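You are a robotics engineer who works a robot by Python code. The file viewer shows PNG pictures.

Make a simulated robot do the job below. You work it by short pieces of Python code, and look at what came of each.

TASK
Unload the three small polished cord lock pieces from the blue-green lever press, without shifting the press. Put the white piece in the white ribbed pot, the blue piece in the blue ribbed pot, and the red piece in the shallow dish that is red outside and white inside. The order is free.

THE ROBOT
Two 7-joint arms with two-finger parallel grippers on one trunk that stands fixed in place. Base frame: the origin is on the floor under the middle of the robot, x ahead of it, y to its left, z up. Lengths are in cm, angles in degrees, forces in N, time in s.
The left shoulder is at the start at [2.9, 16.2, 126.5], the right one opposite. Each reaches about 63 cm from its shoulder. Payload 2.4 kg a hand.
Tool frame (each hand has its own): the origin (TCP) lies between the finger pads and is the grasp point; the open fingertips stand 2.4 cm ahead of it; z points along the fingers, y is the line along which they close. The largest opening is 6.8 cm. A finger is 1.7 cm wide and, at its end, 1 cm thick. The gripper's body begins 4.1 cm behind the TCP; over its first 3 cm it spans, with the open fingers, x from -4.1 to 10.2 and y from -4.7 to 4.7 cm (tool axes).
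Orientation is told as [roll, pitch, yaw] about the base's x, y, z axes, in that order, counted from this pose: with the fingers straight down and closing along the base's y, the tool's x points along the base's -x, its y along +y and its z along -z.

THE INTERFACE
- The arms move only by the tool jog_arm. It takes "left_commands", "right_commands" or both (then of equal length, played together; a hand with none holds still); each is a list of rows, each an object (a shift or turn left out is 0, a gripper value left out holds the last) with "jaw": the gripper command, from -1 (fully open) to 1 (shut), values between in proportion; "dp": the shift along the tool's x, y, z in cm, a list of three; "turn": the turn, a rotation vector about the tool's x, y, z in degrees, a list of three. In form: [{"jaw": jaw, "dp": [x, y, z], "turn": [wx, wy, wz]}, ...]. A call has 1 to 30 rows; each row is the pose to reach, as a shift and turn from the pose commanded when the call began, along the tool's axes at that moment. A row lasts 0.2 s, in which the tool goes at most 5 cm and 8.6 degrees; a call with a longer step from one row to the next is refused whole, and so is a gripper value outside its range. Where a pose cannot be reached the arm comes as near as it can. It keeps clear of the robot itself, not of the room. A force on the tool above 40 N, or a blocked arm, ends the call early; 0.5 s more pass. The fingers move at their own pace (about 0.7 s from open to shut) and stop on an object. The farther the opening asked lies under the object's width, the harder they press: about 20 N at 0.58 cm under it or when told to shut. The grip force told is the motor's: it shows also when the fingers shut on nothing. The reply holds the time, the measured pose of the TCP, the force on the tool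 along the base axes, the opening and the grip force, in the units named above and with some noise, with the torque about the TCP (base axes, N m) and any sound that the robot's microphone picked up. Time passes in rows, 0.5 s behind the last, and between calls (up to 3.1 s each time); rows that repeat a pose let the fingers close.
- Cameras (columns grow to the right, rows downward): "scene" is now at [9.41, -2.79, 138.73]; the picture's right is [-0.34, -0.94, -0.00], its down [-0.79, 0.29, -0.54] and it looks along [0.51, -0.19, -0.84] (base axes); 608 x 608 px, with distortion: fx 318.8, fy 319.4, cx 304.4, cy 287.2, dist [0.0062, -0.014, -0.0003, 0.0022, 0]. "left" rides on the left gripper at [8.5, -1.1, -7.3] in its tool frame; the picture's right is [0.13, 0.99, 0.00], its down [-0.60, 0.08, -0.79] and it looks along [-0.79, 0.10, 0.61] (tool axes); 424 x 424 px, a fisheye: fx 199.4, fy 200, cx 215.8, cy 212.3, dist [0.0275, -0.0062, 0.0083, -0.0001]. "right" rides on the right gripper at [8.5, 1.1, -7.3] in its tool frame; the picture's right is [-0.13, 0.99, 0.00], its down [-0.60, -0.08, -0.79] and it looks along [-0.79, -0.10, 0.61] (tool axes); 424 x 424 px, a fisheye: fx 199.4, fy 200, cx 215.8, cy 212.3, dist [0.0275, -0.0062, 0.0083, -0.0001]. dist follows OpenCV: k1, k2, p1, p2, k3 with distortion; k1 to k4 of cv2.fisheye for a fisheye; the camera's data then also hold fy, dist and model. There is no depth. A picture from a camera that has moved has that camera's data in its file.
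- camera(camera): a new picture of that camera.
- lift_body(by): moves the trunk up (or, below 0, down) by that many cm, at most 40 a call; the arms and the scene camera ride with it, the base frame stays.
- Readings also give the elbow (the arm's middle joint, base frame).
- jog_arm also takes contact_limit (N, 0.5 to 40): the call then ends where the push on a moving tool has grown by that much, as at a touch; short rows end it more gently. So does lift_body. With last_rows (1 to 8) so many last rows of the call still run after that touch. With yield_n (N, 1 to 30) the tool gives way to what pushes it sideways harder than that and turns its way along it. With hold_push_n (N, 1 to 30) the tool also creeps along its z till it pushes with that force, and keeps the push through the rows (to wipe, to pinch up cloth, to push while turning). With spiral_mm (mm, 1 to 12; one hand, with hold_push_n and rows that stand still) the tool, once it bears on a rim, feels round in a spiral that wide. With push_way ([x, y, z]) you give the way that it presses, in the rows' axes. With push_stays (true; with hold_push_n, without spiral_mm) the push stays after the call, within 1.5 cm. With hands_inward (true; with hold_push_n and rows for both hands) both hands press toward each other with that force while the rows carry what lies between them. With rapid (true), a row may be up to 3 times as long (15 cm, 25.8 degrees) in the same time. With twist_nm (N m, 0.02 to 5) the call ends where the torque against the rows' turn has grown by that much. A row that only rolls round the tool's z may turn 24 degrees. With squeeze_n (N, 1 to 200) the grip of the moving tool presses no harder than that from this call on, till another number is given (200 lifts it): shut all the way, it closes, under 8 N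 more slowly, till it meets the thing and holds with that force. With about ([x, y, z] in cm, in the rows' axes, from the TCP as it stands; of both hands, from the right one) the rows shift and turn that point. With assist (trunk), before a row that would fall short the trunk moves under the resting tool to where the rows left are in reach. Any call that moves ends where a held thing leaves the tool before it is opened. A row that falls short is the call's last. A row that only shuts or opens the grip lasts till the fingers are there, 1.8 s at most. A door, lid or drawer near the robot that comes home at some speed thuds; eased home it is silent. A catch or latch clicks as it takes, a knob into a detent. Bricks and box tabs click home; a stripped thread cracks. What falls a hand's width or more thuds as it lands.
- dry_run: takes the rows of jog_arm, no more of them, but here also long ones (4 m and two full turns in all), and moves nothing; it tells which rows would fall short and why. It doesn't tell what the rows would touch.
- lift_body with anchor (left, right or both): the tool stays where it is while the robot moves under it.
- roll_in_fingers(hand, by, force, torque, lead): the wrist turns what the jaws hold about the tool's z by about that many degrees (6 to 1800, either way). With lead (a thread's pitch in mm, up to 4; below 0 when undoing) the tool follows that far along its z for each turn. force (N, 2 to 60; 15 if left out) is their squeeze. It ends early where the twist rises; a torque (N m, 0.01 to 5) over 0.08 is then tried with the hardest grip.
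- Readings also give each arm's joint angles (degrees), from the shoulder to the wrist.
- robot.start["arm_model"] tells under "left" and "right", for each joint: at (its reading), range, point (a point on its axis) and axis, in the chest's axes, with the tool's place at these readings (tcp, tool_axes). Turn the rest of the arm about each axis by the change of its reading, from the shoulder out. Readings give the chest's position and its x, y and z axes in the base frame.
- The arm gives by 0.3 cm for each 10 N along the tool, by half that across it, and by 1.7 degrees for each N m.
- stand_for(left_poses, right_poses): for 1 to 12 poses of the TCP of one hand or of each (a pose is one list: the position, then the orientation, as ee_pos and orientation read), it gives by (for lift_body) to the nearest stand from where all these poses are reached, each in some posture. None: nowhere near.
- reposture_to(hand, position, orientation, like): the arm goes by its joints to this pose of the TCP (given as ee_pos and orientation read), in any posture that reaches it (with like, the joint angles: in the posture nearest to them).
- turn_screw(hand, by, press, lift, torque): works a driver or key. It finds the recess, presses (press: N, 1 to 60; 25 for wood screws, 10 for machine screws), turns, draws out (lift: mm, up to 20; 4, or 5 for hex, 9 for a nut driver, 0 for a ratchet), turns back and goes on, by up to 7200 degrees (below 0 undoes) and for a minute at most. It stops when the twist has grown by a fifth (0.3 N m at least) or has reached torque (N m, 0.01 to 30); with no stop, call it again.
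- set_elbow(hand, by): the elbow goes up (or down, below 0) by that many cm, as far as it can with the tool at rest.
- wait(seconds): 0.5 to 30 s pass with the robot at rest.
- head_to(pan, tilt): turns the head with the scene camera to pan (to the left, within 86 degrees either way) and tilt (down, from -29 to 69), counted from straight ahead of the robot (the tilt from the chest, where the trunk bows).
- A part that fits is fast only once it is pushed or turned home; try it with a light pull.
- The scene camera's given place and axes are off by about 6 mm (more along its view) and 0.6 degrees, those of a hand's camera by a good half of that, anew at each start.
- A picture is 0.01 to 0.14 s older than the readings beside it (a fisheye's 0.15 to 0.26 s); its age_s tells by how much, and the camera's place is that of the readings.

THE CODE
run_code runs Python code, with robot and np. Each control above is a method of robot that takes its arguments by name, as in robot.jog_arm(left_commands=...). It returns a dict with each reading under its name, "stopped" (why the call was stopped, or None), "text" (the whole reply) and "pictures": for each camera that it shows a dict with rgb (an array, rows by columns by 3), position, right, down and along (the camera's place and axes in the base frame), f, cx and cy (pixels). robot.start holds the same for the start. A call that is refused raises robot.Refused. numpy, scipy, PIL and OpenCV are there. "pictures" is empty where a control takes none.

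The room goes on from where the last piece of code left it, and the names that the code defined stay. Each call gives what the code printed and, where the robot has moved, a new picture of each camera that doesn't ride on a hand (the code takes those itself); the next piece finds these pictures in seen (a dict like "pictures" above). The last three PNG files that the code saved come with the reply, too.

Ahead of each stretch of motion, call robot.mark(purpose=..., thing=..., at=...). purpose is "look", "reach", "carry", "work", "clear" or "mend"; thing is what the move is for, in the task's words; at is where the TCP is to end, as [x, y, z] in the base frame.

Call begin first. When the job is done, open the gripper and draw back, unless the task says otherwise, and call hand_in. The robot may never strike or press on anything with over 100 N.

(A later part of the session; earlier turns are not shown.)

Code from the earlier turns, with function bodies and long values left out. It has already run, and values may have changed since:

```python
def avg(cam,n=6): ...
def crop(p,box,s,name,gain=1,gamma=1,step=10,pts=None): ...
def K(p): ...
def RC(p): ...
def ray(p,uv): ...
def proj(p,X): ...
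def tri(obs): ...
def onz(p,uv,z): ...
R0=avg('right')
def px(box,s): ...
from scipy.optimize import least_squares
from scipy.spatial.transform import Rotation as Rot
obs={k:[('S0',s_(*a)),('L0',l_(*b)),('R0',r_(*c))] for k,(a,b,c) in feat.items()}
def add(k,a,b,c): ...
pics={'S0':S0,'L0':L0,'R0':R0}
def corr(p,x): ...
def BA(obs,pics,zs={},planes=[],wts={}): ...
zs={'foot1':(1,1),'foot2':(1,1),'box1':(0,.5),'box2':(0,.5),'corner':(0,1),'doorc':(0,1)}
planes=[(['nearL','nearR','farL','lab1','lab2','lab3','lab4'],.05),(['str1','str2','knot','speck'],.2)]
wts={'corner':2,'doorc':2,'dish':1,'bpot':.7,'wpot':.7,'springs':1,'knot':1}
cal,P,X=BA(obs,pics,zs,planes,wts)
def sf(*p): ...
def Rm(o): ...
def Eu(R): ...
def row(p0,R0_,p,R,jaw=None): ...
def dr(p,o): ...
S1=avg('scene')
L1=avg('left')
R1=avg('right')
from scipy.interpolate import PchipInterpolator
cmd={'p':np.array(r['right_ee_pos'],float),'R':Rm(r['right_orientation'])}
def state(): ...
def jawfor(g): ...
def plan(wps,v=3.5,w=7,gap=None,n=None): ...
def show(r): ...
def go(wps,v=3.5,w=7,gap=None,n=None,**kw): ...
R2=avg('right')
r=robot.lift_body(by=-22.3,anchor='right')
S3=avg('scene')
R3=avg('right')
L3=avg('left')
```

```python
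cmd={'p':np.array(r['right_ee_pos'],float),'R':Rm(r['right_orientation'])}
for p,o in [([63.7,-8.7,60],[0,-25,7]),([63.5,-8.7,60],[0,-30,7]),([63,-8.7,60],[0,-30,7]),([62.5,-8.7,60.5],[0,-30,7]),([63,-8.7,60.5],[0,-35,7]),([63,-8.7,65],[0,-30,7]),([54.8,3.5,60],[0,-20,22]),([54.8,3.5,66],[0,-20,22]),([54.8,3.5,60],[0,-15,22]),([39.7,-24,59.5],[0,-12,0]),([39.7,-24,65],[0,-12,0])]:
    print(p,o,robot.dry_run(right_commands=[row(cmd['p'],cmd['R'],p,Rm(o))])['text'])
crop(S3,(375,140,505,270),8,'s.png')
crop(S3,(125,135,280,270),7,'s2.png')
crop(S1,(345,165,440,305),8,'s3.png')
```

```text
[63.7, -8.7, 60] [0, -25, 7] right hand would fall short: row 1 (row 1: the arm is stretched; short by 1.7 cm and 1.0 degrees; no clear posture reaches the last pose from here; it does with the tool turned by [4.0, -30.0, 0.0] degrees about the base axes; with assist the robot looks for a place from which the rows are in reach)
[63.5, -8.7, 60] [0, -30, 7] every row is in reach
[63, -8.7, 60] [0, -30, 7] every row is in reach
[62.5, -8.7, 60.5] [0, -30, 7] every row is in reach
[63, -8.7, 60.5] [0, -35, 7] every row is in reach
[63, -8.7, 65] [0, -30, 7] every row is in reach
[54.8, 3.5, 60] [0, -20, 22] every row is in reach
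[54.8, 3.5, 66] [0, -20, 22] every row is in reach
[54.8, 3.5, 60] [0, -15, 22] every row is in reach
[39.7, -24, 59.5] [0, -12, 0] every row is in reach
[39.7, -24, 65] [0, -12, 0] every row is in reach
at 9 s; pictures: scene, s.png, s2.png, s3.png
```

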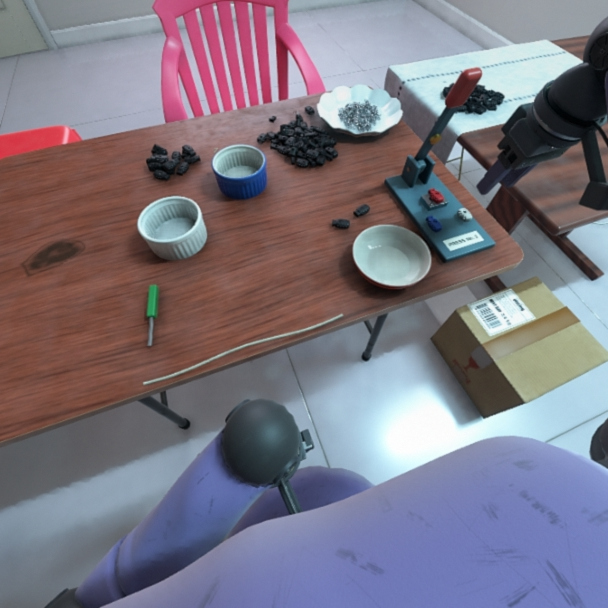

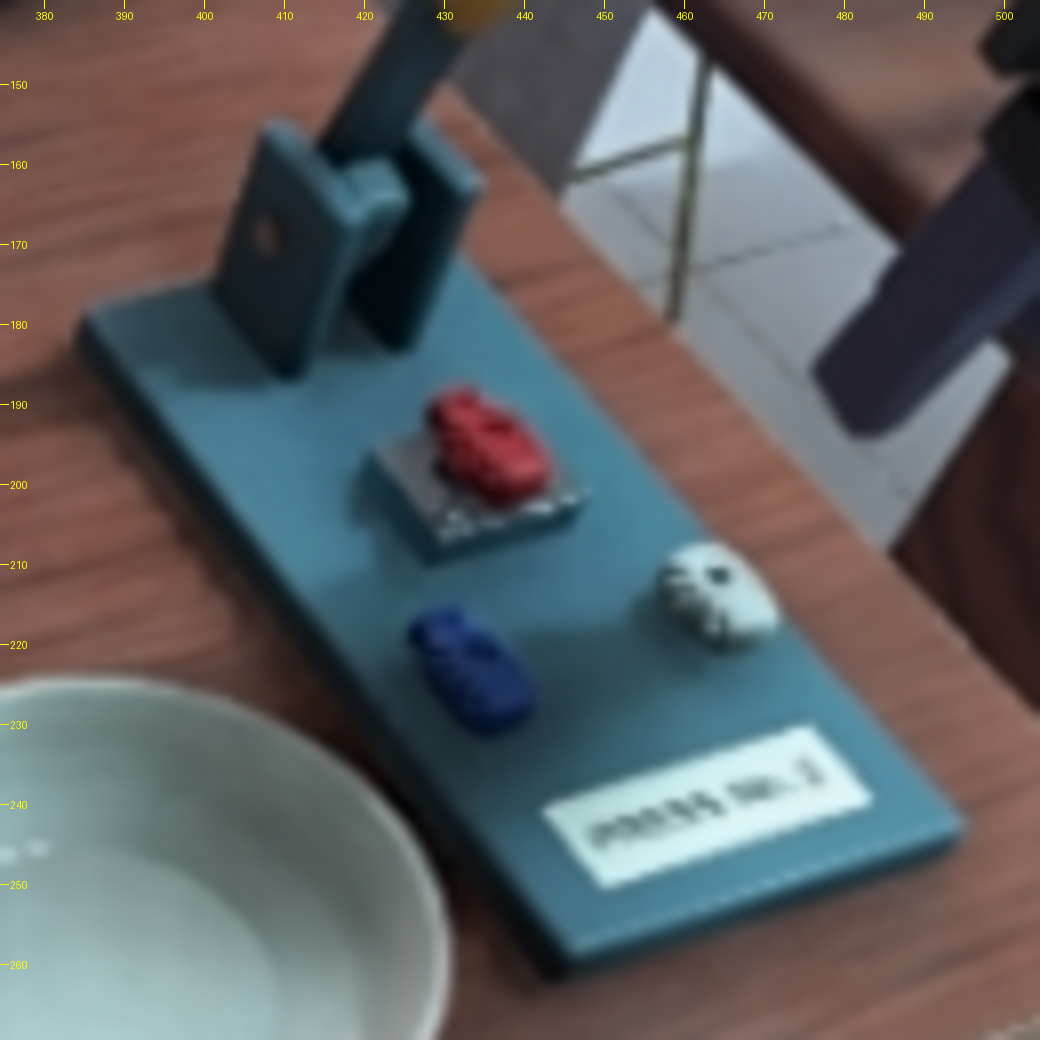

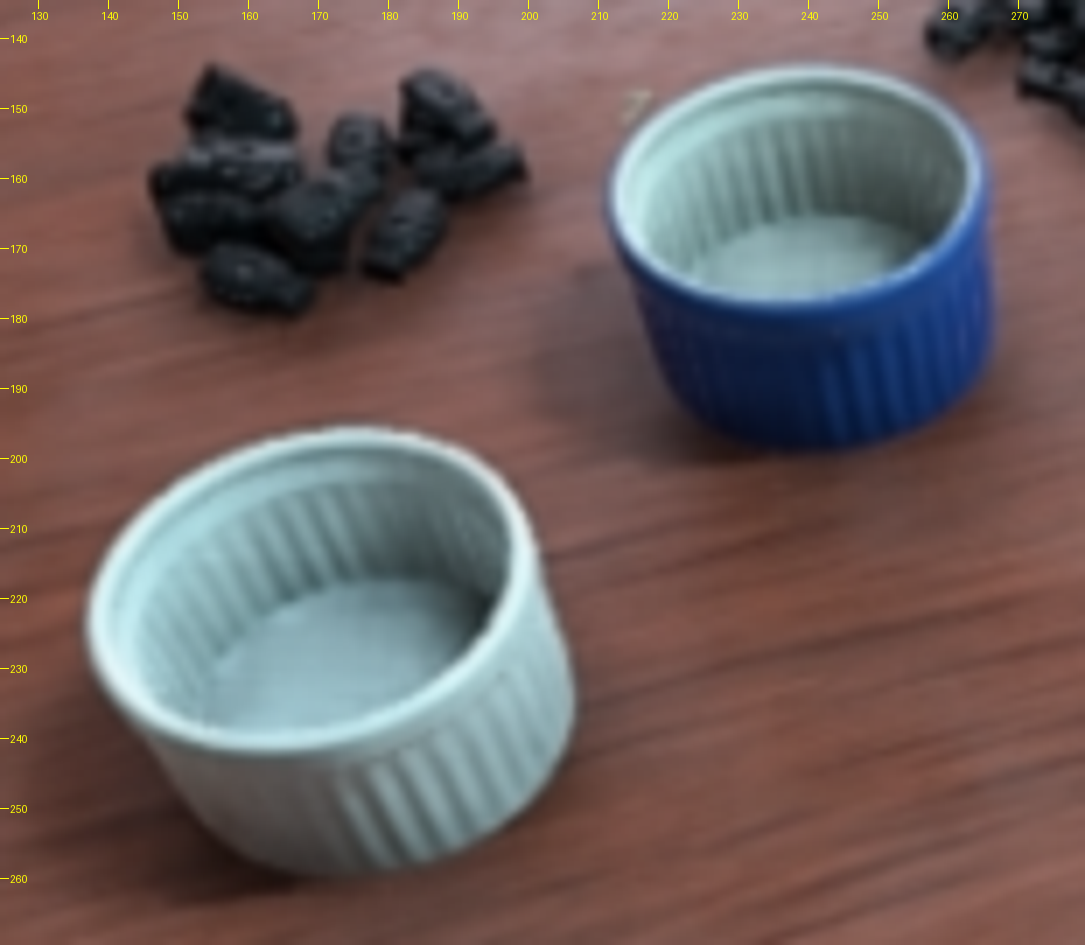

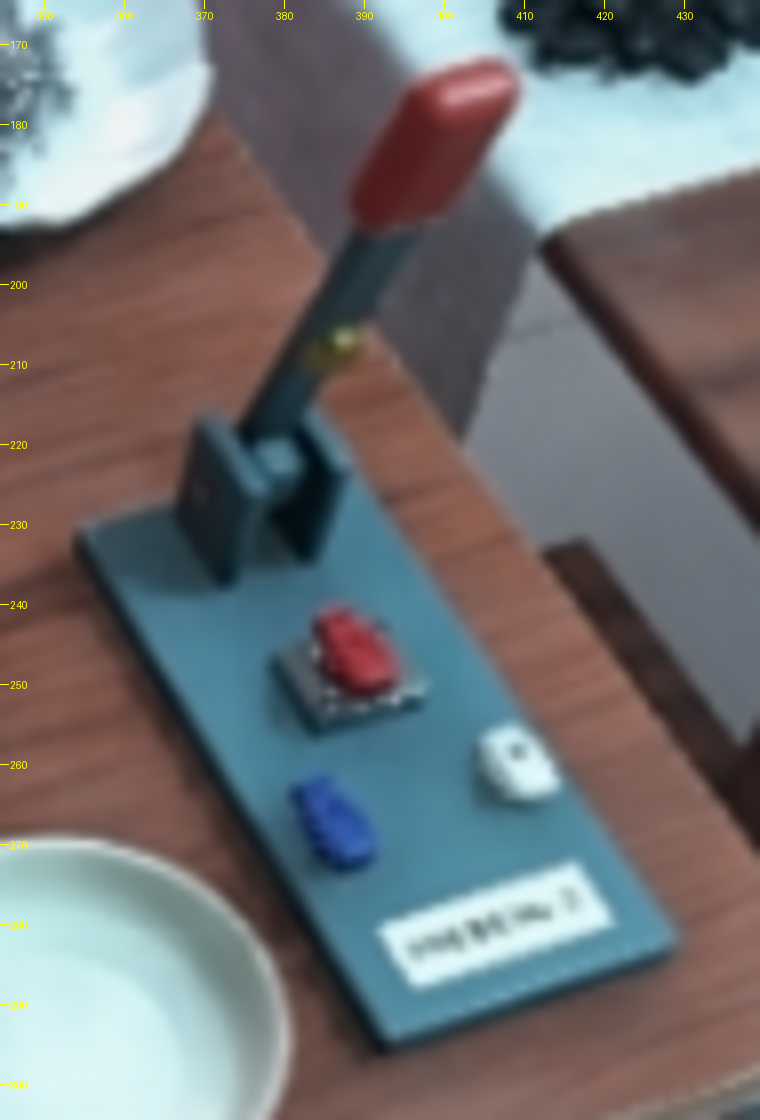

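```python
pics.update(S1=S1,S3=S3,R1=R1,R2=R2,R3=R3,L1=L1)
s3=px((375,140),8);s1=px((345,165),8);rr=px((175,40),7);r1=px((130,150),6);l1=px((0,60),3);s3p=px((125,135),7)
F={'S3':s3,'S1':s1,'R2':rr,'R3':rr,'R1':r1,'L1':l1}
def more(k,**kw):
    obs.setdefault(k,[]); obs[k]+= [(n,F[n](*q)) for n,q in kw.items()]
more('lab1',S3=(603,890),S1=(414,990),R2=(842,195),R3=(837,191),R1=(443,470))
more('lab2',S3=(876,800),S1=(615,923),R2=(262,218),R3=(261,214),R1=(215,485))
more('lab3',S3=(809,723),S1=(578,861),R2=(287,380),R3=(286,375),R1=(241,527))
more('lab4',S3=(541,810),S1=(377,927),R2=(821,354),R3=(816,350),R1=(455,514))
more('nearL',S3=(566,957),S1=(389,1042),R1=(494,432))
more('nearR',S3=(966,826),S1=(680,941))
more('farL',S3=(84,314),S1=(77,530),R2=(748,1052),R3=(744,1046))
more('whole',S3=(720,575),S1=(518,751),R2=(338,645),R3=(336,638))
more('bhole',S3=(481,654),R2=(787,610),R3=(782,605))
more('dieL',S3=(441,545),R2=(680,775),R3=(675,768),R1=(453,645))
more('dieR',S3=(590,497),R2=(436,789),R3=(435,780),R1=(337,648))
more('dieLb',S3=(431,566),R2=(665,730),R3=(662,722),R1=(447,620))
more('white',S3=(718,596),S1=(517,764),R3=(331,600))
more('blue',S3=(472,671),S1=(335,823),R3=(779,578))
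more('red',S3=(489,447),S1=(356,651))
obs['str1']+=[('S3',np.array([342,315.])),('L1',l1(332,383))]
obs['str2']+=[('S3',np.array([143.5,383.]))]
obs['foot1']+=[('S3',np.array([365.5,356.5])),('L1',l1(381,116))]
obs['foot2']+=[('S3',np.array([185,423.5])),('L1',l1(798,150))]
obs['box1']+=[('S3',np.array([430.5,338.]))]
obs['speck']+=[('S3',s3p(636,106))]
wts.update(white=1.2,blue=1.2,red=1.2,foot1=.8,foot2=.8,str1=.8,str2=.8,box1=.8,nearL=.8,nearR=.8,farL=.8)
cal,P,X=BA(obs,pics,zs,planes,wts)
# finger tips in the tool frame
def intool(p,uv,ee,R,z=2.4):
    o,d=ray(p,uv);o=R.T@(o-ee);d=R.T@d;return (o+d*(z-o[2])/d[2]).round(2)
for p in (R3,P['R3']):
    print([intool(p,rr(*q),cmd['p'],cmd['R']) for q in [(77,930),(472,888),(116,1058)]])
```

```text
[[-0.    0.58 -0.97 -0.92  0.55  0.06]
 [-0.07  0.32  0.12 -0.25  0.17  0.24]
 [-0.02 -0.31  0.68  0.02  0.25 -0.13]]
nearL [ 37.73 -31.77  56.9 ] [('S0', 0.3), ('L0', 0.2), ('R0', 0.6), ('S3', 0.7), ('S1', 0.2), ('R1', 1.2)]
nearR [ 37.77 -40.53  56.92] [('S0', 0.3), ('L0', 0.7), ('R0', 0.4), ('S3', 0.2), ('S1', 0.1)]
farL [ 56.4  -31.8   56.92] [('S0', 0.5), ('L0', 0.2), ('R0', 0.4), ('S3', 0.5), ('S1', 0.5), ('R2', 1.0), ('R3', 0.5)]
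white [ 43.89 -38.97  57.63] [('S0', 0.3), ('L0', 0.6), ('R0', 0.9), ('S3', 0.5), ('S1', 0.4), ('R3', 0.8)]
blue [ 43.87 -33.32  57.66] [('S0', 0.4), ('L0', 0.3), ('R0', 0.6), ('S3', 0.4), ('S1', 0.3), ('R3', 0.3)]
red [ 48.47 -36.3   58.41] [('S0', 0.2), ('L0', 0.4), ('R0', 0.2), ('S3', 0.1), ('S1', 0.3)]
brass [ 53.23 -36.42  65.44] [('S0', 0.6), ('L0', 0.0), ('R0', 0.5)]
top [ 51.49 -36.35  75.22] [('S0', 0.4), ('L0', 0.1), ('R0', 0.4)]
blk1 [ 51.48 -24.92  56.18] [('S0', 0.1), ('L0', 0.1), ('R0', 0.1)]
blk2 [ 49.96 -20.52  56.19] [('S0', 0.3), ('L0', 0.2), ('R0', 0.1)]
dish [ 40.3  -23.69  58.38] [('S0', 0.2), ('L0', 0.1), ('R0', 0.1)]
lab1 [ 38.88 -33.19  56.92] [('S0', 0.3), ('L0', 0.8), ('R0', 0.2), ('S3', 0.2), ('S1', 0.1), ('R2', 1.6), ('R3', 1.7), ('R1', 0.3)]
lab2 [ 38.87 -39.28  56.94] [('S0', 0.1), ('L0', 0.2), ('R0', 0.3), ('S3', 0.3), ('S1', 0.2), ('R2', 1.7), ('R3', 1.9), ('R1', 0.2)]
lab3 [ 40.93 -39.28  56.95] [('S0', 0.2), ('L0', 0.4), ('R0', 0.4), ('S3', 0.2), ('S1', 0.2), ('R2', 1.4), ('R3', 2.0), ('R1', 0.5)]
lab4 [ 40.93 -33.2   56.93] [('S0', 0.3), ('L0', 0.4), ('R0', 0.1), ('S3', 0.1), ('S1', 0.1), ('R2', 1.1), ('R3', 1.8), ('R1', 0.5)]
foot1 [ 43.01 -31.91   1.02] [('S0', 0.7), ('L0', 0.1), ('R0', 0.5), ('S3', 0.3), ('L1', 0.6)]
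foot2 [43.08 22.46  1.02] [('L0', 0.7), ('R0', 0.3), ('S3', 0.3), ('L1', 0.3)]
str1 [ 35.15 -14.14  56.06] [('S0', 0.6), ('L0', 0.3), ('R0', 0.7), ('S3', 0.6), ('L1', 0.9)]
str2 [35.   11.74 56.06] [('L0', 0.5), ('R0', 0.7), ('S3', 0.4)]
sd1 [39.33 10.24 56.68] [('L0', 0.4), ('R0', 0.4)]
sd2 [47.92  8.88 56.9 ] [('L0', 0.0), ('R0', 0.0)]
knot [59.73 22.59 55.98] [('S0', 0.4), ('R0', 0.6)]
box1 [ 41.58 -54.19   0.06] [('S0', 0.4), ('L0', 0.7), ('R0', 0.7), ('S3', 0.3)]
box2 [ 16.29 -54.9    0.15] [('L0', 0.3), ('R0', 0.2)]
box3 [ 16.31 -54.91  19.42] [('L0', 0.0), ('R0', 0.0)]
box4 [ 41.36 -54.12  20.06] [('S0', 0.3), ('L0', 0.6), ('R0', 0.2)]
box5 [ 42.83 -82.45  18.43] [('L0', 0.0), ('R0', 0.0)]
t2c [ 36.88 -52.34  55.76] [('L0', 0.1), ('R0', 0.1)]
cloth [ 62.93 -51.58  56.5 ] [('S0', 0.2), ('L0', 0.2)]
springs [ 75.46 -35.64  57.09] [('S0', 0.8), ('L0', 0.4), ('R0', 1.4)]
bpot [65.44 -8.33 60.01] [('S0', 0.1), ('L0', 0.2)]
wpot [56.25  4.27 60.23] [('R0', 0.3), ('L0', 0.4), ('S0', 0.4)]
speck [76.02 -5.75 55.94] [('S0', 0.2), ('L0', 0.3), ('S3', 0.2)]
corner [ 300.57 -199.14    0.05] [('S0', 0.5), ('L0', 1.4)]
whole [ 44.22 -39.07  57.89] [('S3', 0.1), ('S1', 0.1), ('R2', 1.3), ('R3', 1.6)]
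bhole [ 44.03 -33.44  57.96] [('S3', 0.1), ('R2', 1.3), ('R3', 1.3)]
dieL [ 47.08 -34.46  57.88] [('S3', 1.1), ('R2', 1.6), ('R3', 0.6), ('R1', 0.6)]
dieR [ 47.04 -37.96  57.87] [('S3', 0.2), ('R2', 1.2), ('R3', 1.6), ('R1', 0.1)]
dieLb [ 47.02 -34.56  57.05] [('S3', 0.2), ('R2', 1.2), ('R3', 1.2), ('R1', 0.1)]
[array([ 0.44, -2.02,  2.4 ]), array([0.46, 1.61, 2.4 ]), array([-1.28, -2.03,  2.4 ])]
[array([ 0.64, -1.83,  2.4 ]), array([0.67, 1.55, 2.4 ]), array([-0.97, -1.84,  2.4 ])]
at 9 s; pictures: none, as the robot has not moved
```

```python
for n in ('R0','R1','R2','R3'): print(n,pics[n]['position'].round(3),pics[n]['along'].round(4),pics[n]['right'].round(4))
for k in ('lab1','lab2','lab3','whole','dieR'):
    print(k,[(n,(proj(P[n],X[k])-uv).round(1)) for n,uv in obs[k] if n[0]=='R'])
Rtc=np.array([[-0.13,0.99,0],[-0.60,-0.08,-0.79],[-0.79,-0.10,0.61]]).T
al=np.array([-8.5,-1.1,0]);al=al/np.linalg.norm(al)*0.7924;al[2]=0.61;al/=np.linalg.norm(al)
rt=np.array([-1.1,8.5,0]);rt/=np.linalg.norm(rt);dn=np.cross(al,rt);Rtc=np.array([rt,dn,al]).T;print(Rtc.T)
T=dict(R3);T.update(position=np.array([8.5,1.1,-7.3]),right=rt,down=dn,along=al)
for p in (T,corr(T,cal[2])):
    print([intool(p,uv,np.zeros(3),np.eye(3)) for uv in [rr(77,930),rr(472,888),r1(172,157),r1(850,88)]])
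def toolpose(p):
    R=RC(p)@Rtc.T; return p['position']-R@T['position'],R
for n in ('R0','R1','R2','R3'):
    e,R=toolpose(pics[n]);print(n,e.round(2),Eu(R).round(2))
for i in range(4): print(robot.camera(camera='right')['pictures']['right']['position'])
def circ(p,uvs,z):
    Q=np.array([onz(p,uv,z)[:2] for uv in uvs]);o=least_squares(lambda c:np.linalg.norm(Q-c[:2],axis=1)-c[2],np.r_[Q.mean(0),4]);return o.x.round(2),np.abs(o.fun).max().round(2)
print('blue',circ(P['S3'],[s3p(*q) for q in [(607,200),(660,112),(805,63),(930,95),(990,175),(935,268),(790,313),(660,280)]],60.1))
print('white',circ(P['S3'],[s3p(*q) for q in [(85,622),(160,500),(350,425),(480,460),(537,550),(470,675),(270,753),(135,710)]],60.3))
```

```text
R0 [ 13.93 -28.3   99.02] [ 0.7863 -0.1011 -0.6096] [ 0.1274  0.9919 -0.0003]
R1 [ 13.88 -28.23  73.98] [ 0.7855 -0.1019 -0.6103] [ 0.1268  0.9919 -0.0023]
R2 [ 31.98 -38.68  71.78] [ 0.8961 -0.1002 -0.4324] [0.1241 0.9919 0.0274]
R3 [ 31.98 -38.41  71.92] [ 0.896  -0.1001 -0.4327] [0.1237 0.992  0.0269]
lab1 [('R0', array([-0.1, -0.2])), ('R2', array([1.6, 0.1])), ('R3', array([-1.7, -0.1])), ('R1', array([ 0.3, -0.1]))]
lab2 [('R0', array([0.2, 0.2])), ('R2', array([ 1.7, -0.2])), ('R3', array([-1.9,  0.2])), ('R1', array([ 0. , -0.2]))]
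lab3 [('R0', array([ 0.4, -0.1])), ('R2', array([1.4, 0. ])), ('R3', array([-1.9,  0.3])), ('R1', array([-0.3, -0.4]))]
whole [('R2', array([ 1.3, -0.1])), ('R3', array([-1.6,  0.2]))]
dieR [('R2', array([ 1.2, -0.4])), ('R3', array([-1.5,  0.2])), ('R1', array([0.1, 0. ]))]
[[-0.12834153  0.99173003  0.        ]
 [-0.604956   -0.07828842 -0.79240089]
 [-0.78584776 -0.10169794  0.61000068]]
[array([ 0.42, -1.91,  2.4 ]), array([0.45, 1.7 , 2.4 ]), array([ 0.43, -3.8 ,  2.4 ]), array([0.45, 3.56, 2.4 ])]
[array([ 0.61, -1.72,  2.4 ]), array([0.65, 1.64, 2.4 ]), array([ 0.62, -3.48,  2.4 ]), array([0.67, 3.38, 2.4 ])]
R0 [ 22.44 -29.39  91.72] [-0.02 -0.03  0.06]
R1 [ 22.38 -29.33  66.68] [-0.13  0.04  0.09]
R2 [ 41.82 -39.76  66.42] [  0.03 -12.06   0.07]
R3 [ 41.82 -39.49  66.55] [  0.01 -12.04   0.1 ]
[ 31.98 -38.41  71.92]
[ 31.98 -38.41  71.92]
[ 31.98 -38.41  71.92]
[ 31.98 -38.41  71.92]
blue (array([65.54, -8.39,  4.55]), 0.12)
white (array([56.29,  4.2 ,  4.52]), 0.08)
at 9 s; pictures: none, as the robot has not moved
```

```python
def setpose(p,e,o):
    q=dict(p);R=Rm(o);q['position']=np.array(e,float)+R@T['position'];q['right'],q['down'],q['along']=(R@Rtc).T;return q
pics['R0']=setpose(R0,[22.47,-29.18,91.55],[0,.1,.1]);pics['R1']=setpose(R1,[22.49,-29.19,66.62],[0,.1,.1])
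pics['R2']=setpose(R2,[41.83,-39.41,66.37],[0,-12.04,.15]);pics['R3']=setpose(R3,[41.86,-39.39,66.53],[-0.03,-12.06,.15])
fing=[(rr(77,930),-1,3.16),(rr(472,888),1,3.16),(r1(172,157),-1,6.82),(r1(850,88),1,6.82)]
def BA2(obs,pics,zs,planes,wts,showk):
    keys=list(obs)
    X0=[tri([(pics[n],uv) for n,uv in obs[k]])[0] for k in keys]
    ci={'S':0,'L':1,'R':2}
    sig=np.array([.4,.4,.7,.4,.4,.4]+[.25,.25,.4,.25,.25,.25]*2)
    def res(x):
        P={n:corr(p,x[6*ci[n[0]]:6*ci[n[0]]+6]) for n,p in pics.items()}
        X=dict(zip(keys,x[19:].reshape(-1,3)))
        r=[x[:18]/sig,[x[18]/.1]]
        Tc=corr(T,x[12:18])
        for uv,s,g in fing:
            o,d=ray(Tc,uv);q=o+d*(2.4-o[2])/d[2];r.append([(q[1]-s*(g/2+x[18]))/.04])
        for k in keys:
            for n,uv in obs[k]: r.append((proj(P[n],X[k])-uv)/wts.get(k,0.4)/(1 if n[0]=='R' else 1.5))
        for k,(z,s) in zs.items(): r.append([(X[k][2]-z)/s])
        for pl,s in planes:
            z=np.array([X[k][2] for k in pl]); r.append((z-z.mean())/s)
        return np.concatenate(r)
    x=least_squares(res,np.r_[np.zeros(19),np.ravel(X0)],loss='soft_l1',f_scale=2,max_nfev=30).x
    P={n:corr(p,x[6*ci[n[0]]:6*ci[n[0]]+6]) for n,p in pics.items()}
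    X=dict(zip(keys,x[19:].reshape(-1,3)))
    print(x[:18].reshape(3,6).round(2),x[18])
    for k in showk: print(k,X[k].round(2),[(n,round(np.linalg.norm(proj(P[n],X[k])-uv),1)) for n,uv in obs[k]])
    return x[:18].reshape(3,6),P,X
cal,P,X=BA2(obs,pics,zs,planes,wts,['white','blue','red','lab1','lab2','lab3','lab4','whole','bhole','dieL','dieR','dieLb','top','brass','dish','bpot','wpot','str1','speck'])
Tc=corr(T,cal[2]);print([intool(Tc,uv,np.zeros(3),np.eye(3)) for uv in [f[0] for f in fing]+[rr(116,1058)]])
print('white L/R/near/far',[onz(P['R3'],rr(*q),57.5) for q in [(260,595),(402,595),(325,505),(333,692)]])
print('white S3',[onz(P['S3'],s3(*q),57.6) for q in [(685,548),(750,640)]])
print('blue',[onz(P['R3'],rr(*q),57.5) for q in [(716,570),(846,560),(790,477),(762,678)]])
print('blue S3',[onz(P['S3'],s3(*q),57.6) for q in [(432,610),(508,728)]])
print('red S3',[onz(P['S3'],s3(*q),58.4) for q in [(450,390),(522,500)]])
print('blue pot',circ(P['S3'],[s3p(*q) for q in [(607,200),(660,112),(805,63),(930,95),(990,175),(935,268),(790,313),(660,280)]],60.1))
print('white pot',circ(P['S3'],[s3p(*q) for q in [(85,622),(160,500),(350,425),(480,460),(537,550),(470,675),(270,753),(135,710)]],60.3))
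```

```text
[[ 0.02  0.45 -1.11 -1.01  0.44  0.04]
 [-0.01  0.42  0.09 -0.24  0.21  0.22]
 [ 0.08 -0.17  0.52 -0.16  0.15 -0.13]] 0.12261917338411098
white [ 43.86 -38.8   57.84] [('S0', 0.2), ('L0', 0.6), ('R0', 0.6), ('S3', 0.4), ('S1', 0.4), ('R3', 0.4)]
blue [ 43.84 -33.16  57.88] [('S0', 0.3), ('L0', 0.3), ('R0', 0.4), ('S3', 0.3), ('S1', 0.3), ('R3', 0.1)]
red [ 48.33 -36.03  58.71] [('S0', 0.2), ('L0', 0.4), ('R0', 0.2), ('S3', 0.1), ('S1', 0.4)]
lab1 [ 38.79 -32.95  57.26] [('S0', 0.3), ('L0', 0.9), ('R0', 0.2), ('S3', 0.1), ('S1', 0.1), ('R2', 0.4), ('R3', 0.4), ('R1', 0.2)]
lab2 [ 38.78 -38.97  57.29] [('S0', 0.1), ('L0', 0.2), ('R0', 0.4), ('S3', 0.2), ('S1', 0.1), ('R2', 0.3), ('R3', 0.4), ('R1', 0.1)]
lab3 [ 40.82 -38.97  57.3 ] [('S0', 0.3), ('L0', 0.3), ('R0', 0.4), ('S3', 0.2), ('S1', 0.4), ('R2', 0.4), ('R3', 0.3), ('R1', 0.4)]
lab4 [ 40.82 -32.95  57.29] [('S0', 0.3), ('L0', 0.6), ('R0', 0.1), ('S3', 0.1), ('S1', 0.1), ('R2', 0.4), ('R3', 0.4), ('R1', 0.5)]
whole [ 44.08 -38.76  58.23] [('S3', 0.2), ('S1', 0.3), ('R2', 0.3), ('R3', 0.2)]
bhole [ 43.91 -33.2   58.27] [('S3', 0.0), ('R2', 0.4), ('R3', 0.4)]
dieL [ 47.   -34.23  58.15] [('S3', 1.2), ('R2', 0.1), ('R3', 0.4), ('R1', 0.7)]
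dieR [ 46.88 -37.66  58.22] [('S3', 0.3), ('R2', 0.1), ('R3', 0.2), ('R1', 0.2)]
dieLb [ 46.89 -34.31  57.38] [('S3', 0.2), ('R2', 0.2), ('R3', 0.1), ('R1', 0.1)]
top [ 51.35 -36.05  75.4 ] [('S0', 0.8), ('L0', 0.2), ('R0', 0.4)]
brass [ 53.03 -36.1   65.69] [('S0', 0.9), ('L0', 0.1), ('R0', 0.4)]
dish [ 40.18 -23.47  58.69] [('S0', 0.2), ('L0', 0.0), ('R0', 0.1)]
bpot [65.34 -8.17 60.18] [('S0', 0.2), ('L0', 0.3)]
wpot [56.12  4.4  60.45] [('R0', 0.2), ('L0', 0.5), ('S0', 0.5)]
str1 [ 35.14 -14.04  56.22] [('S0', 0.9), ('L0', 0.3), ('R0', 0.3), ('S3', 0.6), ('L1', 0.8)]
speck [75.86 -5.61 56.17] [('S0', 0.3), ('L0', 0.3), ('S3', 0.2)]
[array([ 0.43, -1.72,  2.4 ]), array([0.47, 1.73, 2.4 ]), array([ 0.43, -3.53,  2.4 ]), array([0.48, 3.51, 2.4 ]), array([-1.22, -1.73,  2.4 ])]
white L/R/near/far [array([ 43.89, -39.67,  57.5 ]), array([ 44.12, -37.9 ,  57.5 ]), array([ 42.59, -38.72,  57.5 ]), array([ 45.72, -38.92,  57.5 ])]
white S3 [array([ 45.42, -39.19,  57.6 ]), array([ 42.87, -38.91,  57.6 ])]
blue [array([ 44.  , -33.87,  57.5 ]), array([ 43.87, -32.15,  57.5 ]), array([ 42.54, -33.1 ,  57.5 ]), array([ 45.97, -32.99,  57.5 ])]
blue S3 [array([ 45.71, -33.51,  57.6 ]), array([ 42.56, -33.22,  57.6 ])]
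red S3 [array([ 50.33, -36.5 ,  58.4 ]), array([ 47.09, -36.12,  58.4 ])]
blue pot (array([65.71, -8.33,  4.56]), 0.12)
white pot (array([56.45,  4.31,  4.54]), 0.08)
at 9 s; pictures: none, as the robot has not moved
```

```python
robot.mark(purpose='reach',thing='white cord lock piece',at=[43.3,-38.8,59.8])
r=go([([43.2,-38.8,61.3],[0,-12,0])],v=2.5,gap=2.8)
def rpic(r,n=6): return setpose(avg('right',n),r['right_ee_pos'],r['right_orientation'])
R4=rpic(r);p=corr(R4,cal[2])
crop(R4,(165,70,335,240),6,'r.png',gain=1.8,step=20,pts=[proj(p,X[k]) for k in ('lab1','lab2','lab3','lab4','whole','bhole','dieL','dieR')])
```

```text
stopped: None
t: 11.6
right_ee_pos: [43.09, -38.88, 61.37]
right_orientation: [0.0, -12.0, -0.3]
right_wrist_force: [0.1, -0.7, -0.4]
right_wrist_torque: [-0.01, -0.01, -0.02]
right_finger_gap: 2.8
right_grip_force: 0.1
right_joint angles: [45.6, 60.5, -6.7, 87.7, 60.7, -96.5, 1.6]
right_elbow: [18.04, -37.28, 71.87]
right joints allow a turn about the tool's z of: [190.0, -180.0]
trunk travel left (down, up): [-3.8, 81.1]
at 12 s; pictures: scene, r.png
```

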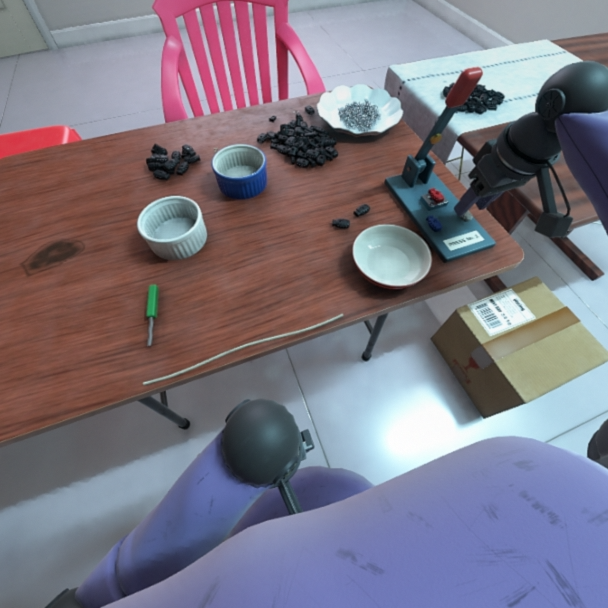

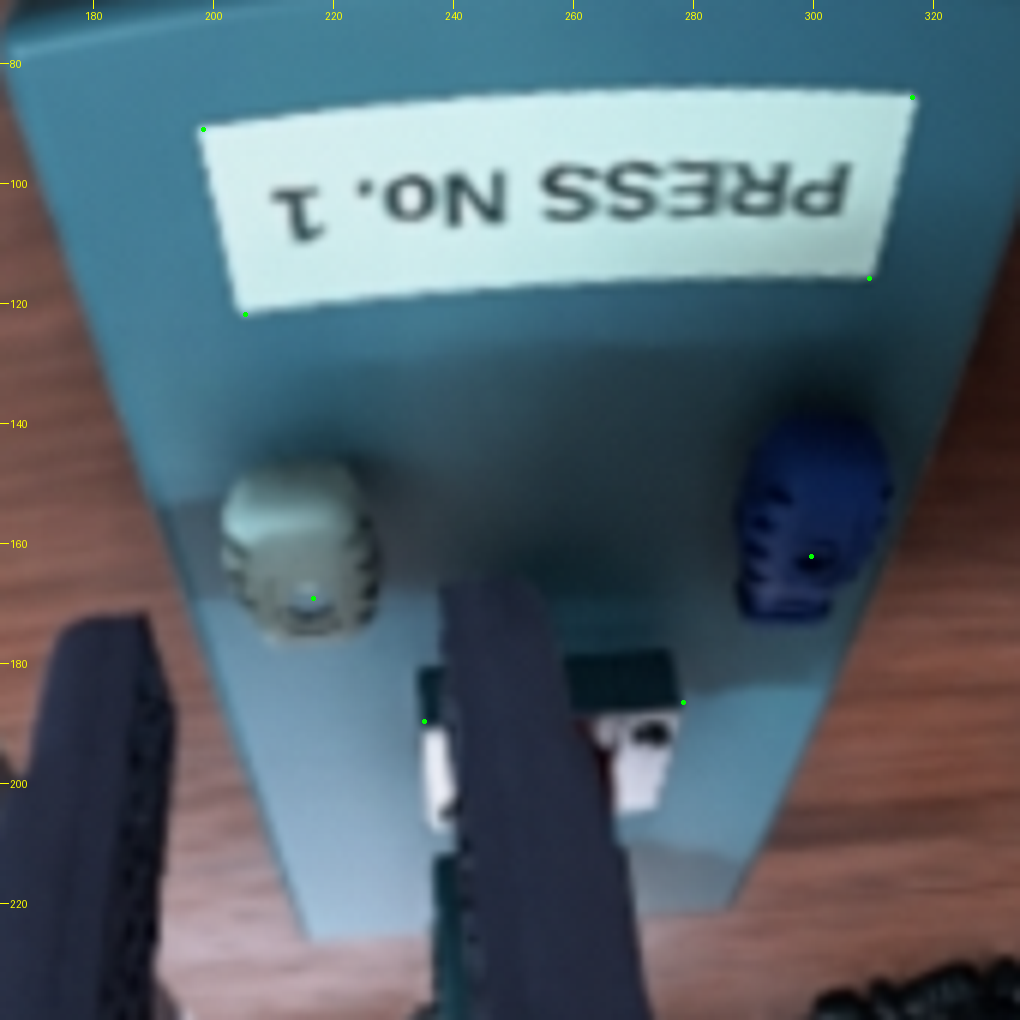

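```python
robot.mark(purpose='reach',thing='white cord lock piece',at=[43.35,-38.8,59.7])
r=go([([43.35,-38.8,59.7],[0,-12,0])],n=9,contact_limit=2.5)
R5=rpic(r);p=corr(R5,cal[2])
crop(R5,(165,90,335,240),6,'r.png',gain=1.8,step=20,pts=[proj(p,X[k]) for k in ('lab1','lab2','lab3','lab4','whole','bhole','dieL','dieR')])
crop(avg('scene'),(405,160,505,260),8,'s.png')
```

```text
stopped: None
t: 13.6
right_ee_pos: [43.12, -38.69, 59.82]
right_orientation: [0.0, -12.0, -0.3]
right_wrist_force: [0.1, 0.2, 0.0]
right_wrist_torque: [0.01, 0.05, 0.03]
right_finger_gap: 2.8
right_grip_force: 0.1
right_joint angles: [43.9, 59.5, -7.2, 86.7, 59.6, -93.9, 1.0]
right_elbow: [17.6, -36.55, 71.31]
right joints allow a turn about the tool's z of: [200.0, -180.0]
trunk travel left (down, up): [-3.8, 81.1]
at 14 s; pictures: scene, r.png, s.png
```

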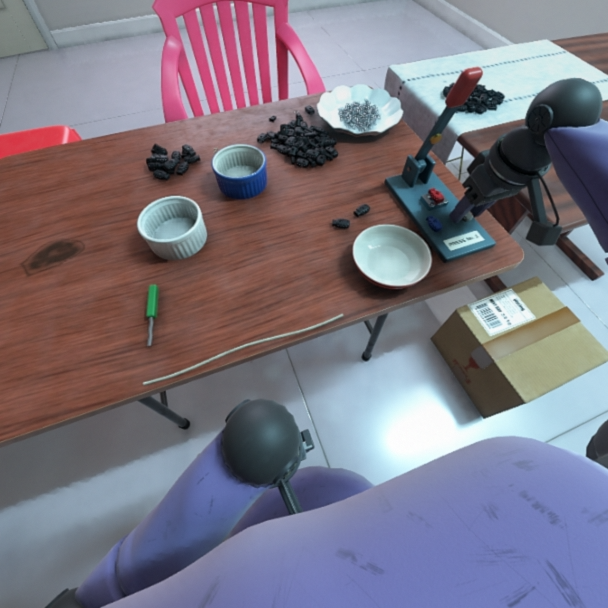

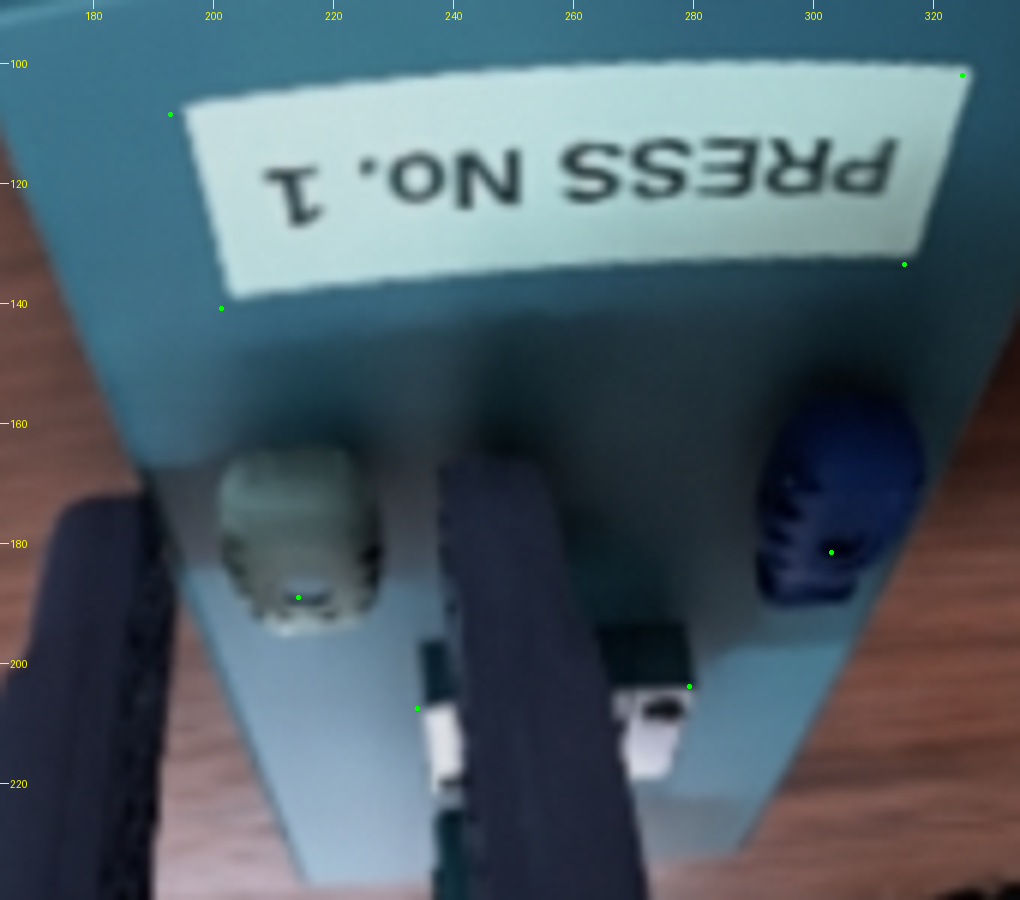

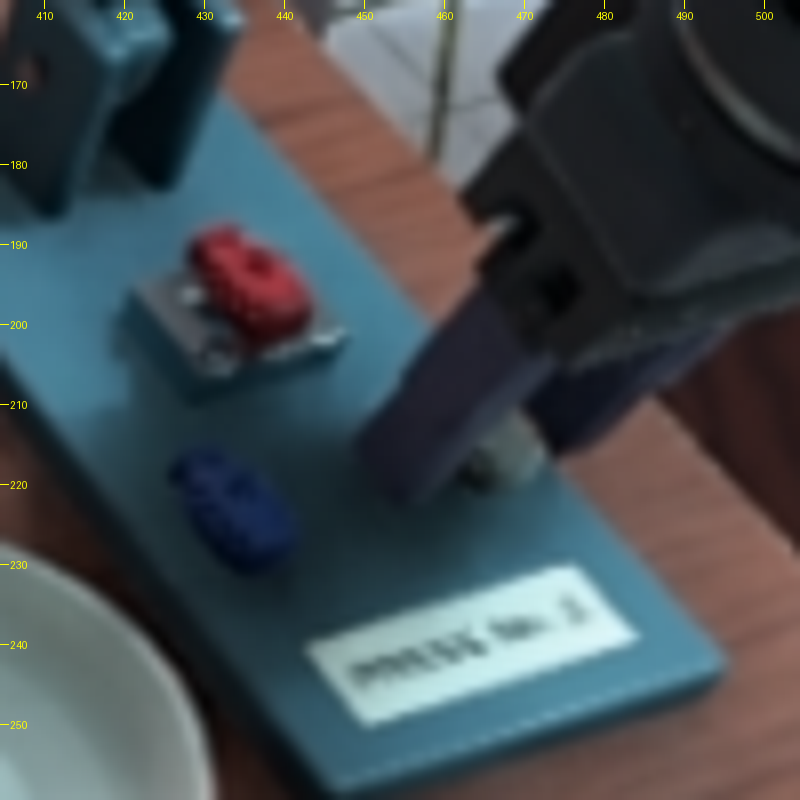

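```python
S5=avg('scene')
r5=px((165,90),6);s5=px((405,160),8)
def refit(p,pairs):
    o=least_squares(lambda x:np.concatenate([(proj(corr(p,x),X[k])-uv)/.4 for k,uv in pairs]+[x/np.array([.2,.2,.2,.2,.2,.2])]),np.zeros(6));print(o.x.round(2));return corr(p,o.x)
pR=refit(corr(R5,cal[2]),[('lab1',r5(972,67)),('lab2',r5(185,106)),('lab3',r5(231,299)),('lab4',r5(916,256)),('whole',r5(305,595)),('bhole',r5(838,549)),('dieL',r5(696,686))])
pS=refit(corr(S5,cal[0]),[('lab1',s5(365,730)),('lab2',s5(640,637)),('lab3',s5(572,564)),('lab4',s5(304,648)),('bhole',s5(243,495)),('dieR',s5(350,335))])
print(tri([(pR,r5(535,460)),(pS,s5(402,505))]))
print(tri([(pR,r5(440,464)),(pS,s5(440,495))]))
print(tri([(pR,r5(148,493)),(pS,s5(552,460))]))
print(onz(pS,s5(353,457),57.6))
```

```text
[-0.1   0.08  0.06  0.17  0.09 -0.  ]
[-0.01 -0.01 -0.01  0.05 -0.    0.11]
(array([ 42.95, -36.39,  57.69]), [array([-0.1,  0.4]), array([-0. ,  0.2])])
(array([ 42.97, -37.31,  57.62]), [array([-0.1,  0.3]), array([-0. ,  0.1])])
(array([ 43.22, -40.25,  57.35]), [array([ 0.2, -0.6]), array([ 0.1, -0.2])])
[ 44.45 -36.33  57.6 ]
at 14 s; pictures: none, as the robot has not moved
```

```python
robot.mark(purpose='reach',thing='white cord lock piece',at=[43.5,-38.8,59.48])
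r=go([([43.5,-38.8,59.48],[0,-12,0])],n=2,contact_limit=2.5)
if abs(r['right_wrist_force'][2])<3:
    r=robot.jog_arm(right_commands=[{'jaw':1}],squeeze_n=7);show(r)
R6=rpic(r)
crop(R6,(165,90,335,240),6,'r.png',gain=1.8,step=20)
```

```text
stopped: stopped in row 2 (right hand): the force on the tool changed by as much as was asked; the commanded pose now lies on the row's line, as far along as the tool got
t: 14.6
right_ee_pos: [43.11, -38.65, 59.77]
right_orientation: [0.0, -12.0, -0.3]
right_wrist_force: [0.3, 0.5, 0.0]
right_wrist_torque: [0.02, -0.03, -0.01]
right_finger_gap: 2.8
right_grip_force: 0.1
right_joint angles: [43.8, 59.5, -7.2, 86.8, 59.6, -93.8, 1.1]
right_elbow: [17.6, -36.55, 71.31]
right joints allow a turn about the tool's z of: [200.0, -170.0]
trunk travel left (down, up): [-3.7, 81.2]
stopped in row 2 (right hand): the force on the tool changed by as much as was asked; the commanded pose now lies on the row's line, as far along as the tool got
stopped: None
t: 16.0
right_ee_pos: [43.16, -38.69, 59.78]
right_orientation: [0.1, -12.0, -0.2]
right_wrist_force: [0.1, -0.1, 0.3]
right_mean force: [-0.05, -0.16, 0.2]
right_wrist_torque: [0.05, 0.0, 0.01]
right_finger_gap: 1.63
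right_grip_force: 5.3
right_joint angles: [44.1, 59.4, -7.3, 86.4, 59.7, -93.8, 0.8]
right_elbow: [17.51, -36.55, 71.49]
right joints allow a turn about the tool's z of: [200.0, -170.0]
trunk travel left (down, up): [-3.7, 81.2]
at 16 s; pictures: scene, r.png
```

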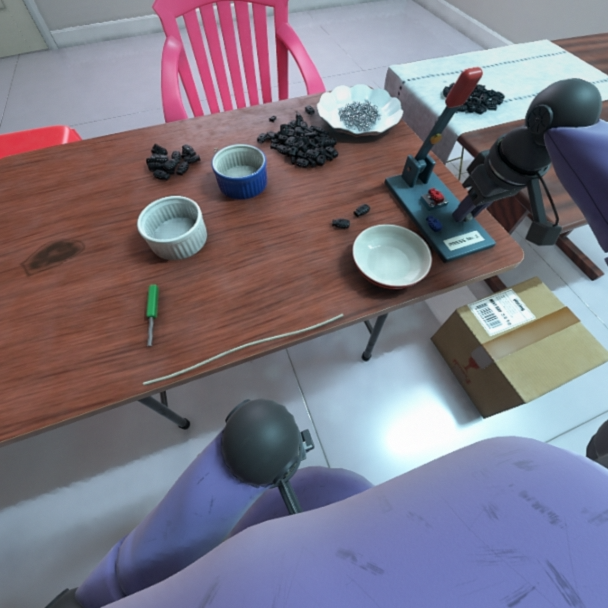

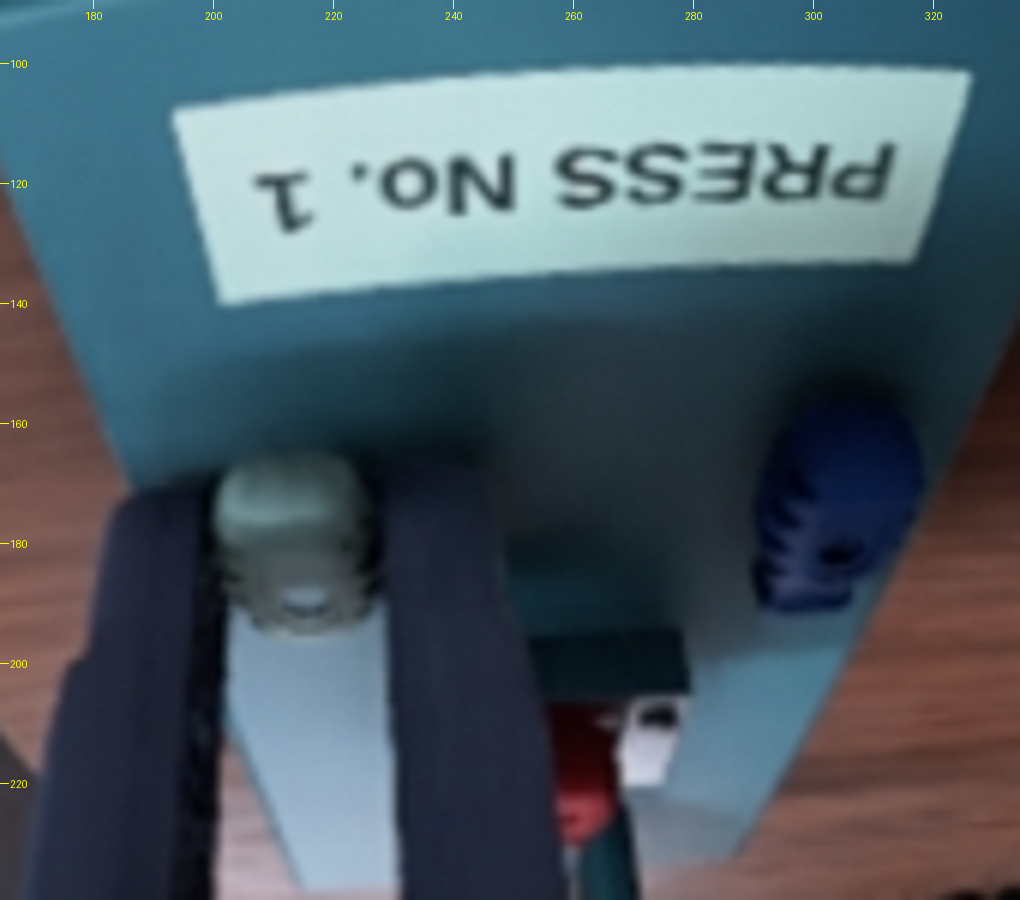

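```python
cmd={'p':np.array([43.2,-38.7,59.77]),'R':Rm([0,-12,-0.1])}
for p,o in [([55.7,4.0,59.3],[0,-16,22]),([55.7,4.0,59.3],[0,-18,22]),([55.7,4.0,59.3],[0,-20,22])]:
    print(p,o,robot.dry_run(right_commands=[row(cmd['p'],cmd['R'],p,Rm(o))])['text'])
robot.mark(purpose='carry',thing='white cord lock piece',at=[55.2,3.8,65])
r=go([([42.9,-38.2,63.2],[0,-12,0]),([43.3,-28,66],[0,-14,4]),([50,-8,66.3],[0,-18,16]),([55.2,3.8,65],[0,-20,22])],v=3.2)
R7=rpic(r);p=corr(R7,cal[2])
ring=lambda c,rad,z:[np.array([c[0]+rad*np.cos(a),c[1]+rad*np.sin(a),z]) for a in np.linspace(0,6.283,25)]
crop(R7,(100,40,340,280),4,'r.png',gain=1.8,step=20,pts=[proj(p,q) for q in ring((56.3,4.3),4.5,60.5)])
```

```text
[55.7, 4.0, 59.3] [0, -16, 22] every row is in reach
[55.7, 4.0, 59.3] [0, -18, 22] every row is in reach
[55.7, 4.0, 59.3] [0, -20, 22] every row is in reach
stopped: None
t: 21.0
right_ee_pos: [55.35, 3.7, 64.92]
right_orientation: [0.0, -19.7, 21.9]
right_wrist_force: [0.1, 0.1, 1.4]
right_wrist_torque: [0.02, -0.02, 0.02]
right_finger_gap: 1.63
right_grip_force: 6.0
right_joint angles: [93.5, -1.9, -57.8, 56.2, 47.9, -87.6, 25.6]
right_elbow: [33.45, -13.19, 76.39]
right joints allow a turn about the tool's z of: [170.0, -200.0]
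trunk travel left (down, up): [-3.7, 81.2]
at 21 s; pictures: scene, r.png
```

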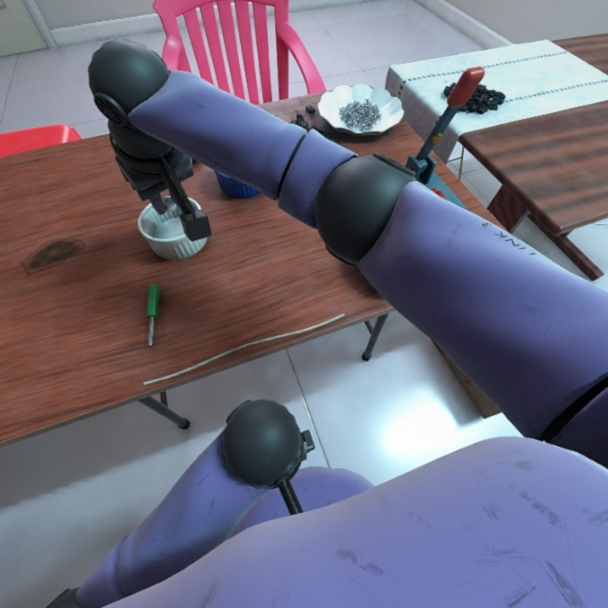

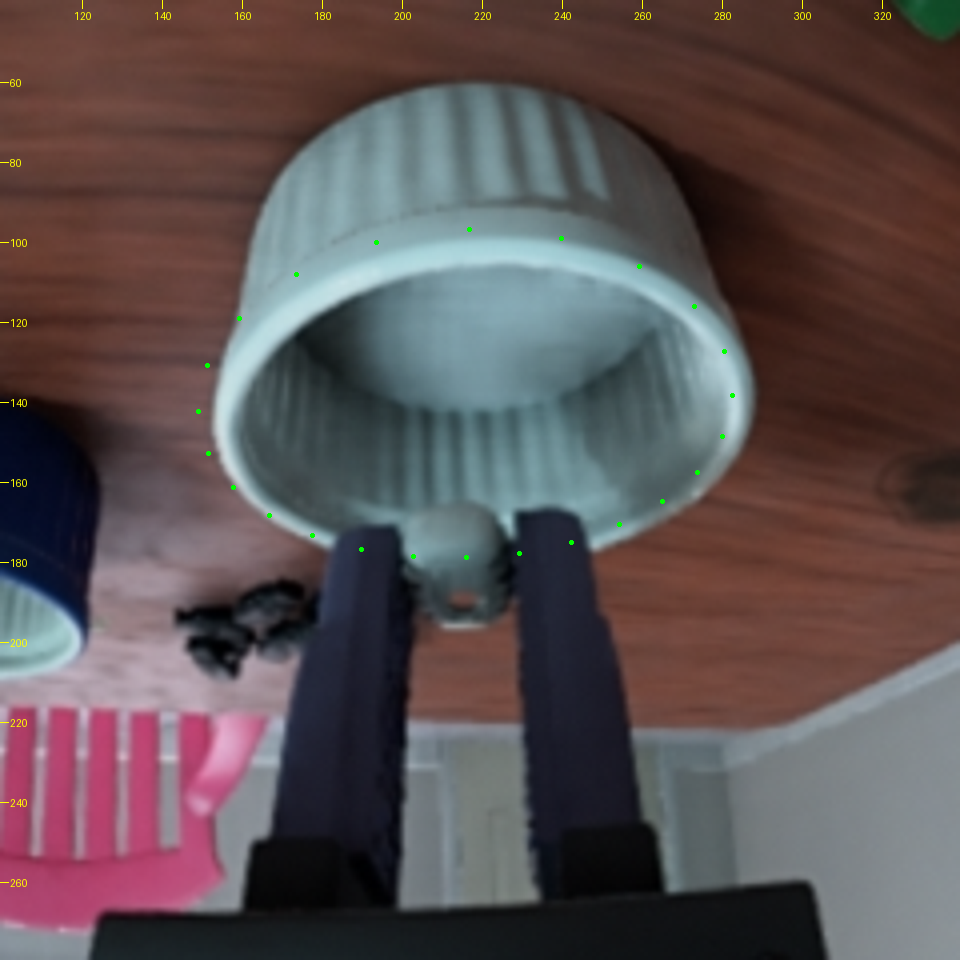

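```python
r7=px((100,40),4)
def circ3(views,x0):
    def res(c):
        out=[]
        for p,uvs in views:
            for uv in uvs:
                o,d=ray(p,uv);q=o+d*(c[2]-o[2])/d[2];out.append(np.linalg.norm(q[:2]-c[:2])-c[3])
        return out
    o=least_squares(res,x0);return o.x.round(2),np.abs(o.fun).max().round(2)
print('rim',circ3([(p,[r7(*q) for q in [(212,420),(270,310),(480,235),(680,290),(755,395),(690,500),(270,515)]]),(P['S3'],[s3p(*q) for q in [(85,622),(160,500),(350,425),(480,460),(537,550),(470,675),(270,753),(135,710)]])],[56,4,60,4.5]))
for z in (56.4,56.8,57.2,57.6):
    print(z,[np.linalg.norm(onz(p,r7(*q),z)[:2]-[56.25,4.65]).round(2) for q in [(310,335),(380,392),(475,410),(570,392),(655,328)]],[np.linalg.norm(onz(P['S3'],s3p(*q),z)[:2]-[56.25,4.3]).round(2) for q in [(215,660),(300,600),(400,578),(480,598)]])
```

```text
rim (array([55.82,  4.31, 60.93,  4.4 ]), 0.2)
56.4 [3.85, 4.26, 4.48, 4.46, 4.21] [4.27, 4.16, 4.04, 3.78]
56.8 [3.62, 3.82, 3.97, 3.99, 3.93] [3.92, 3.72, 3.64, 3.54]
57.2 [3.43, 3.4, 3.46, 3.54, 3.68] [3.6, 3.28, 3.25, 3.32]
57.6 [3.27, 3.01, 2.95, 3.08, 3.46] [3.29, 2.85, 2.88, 3.15]
at 21 s; pictures: none, as the robot has not moved
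```

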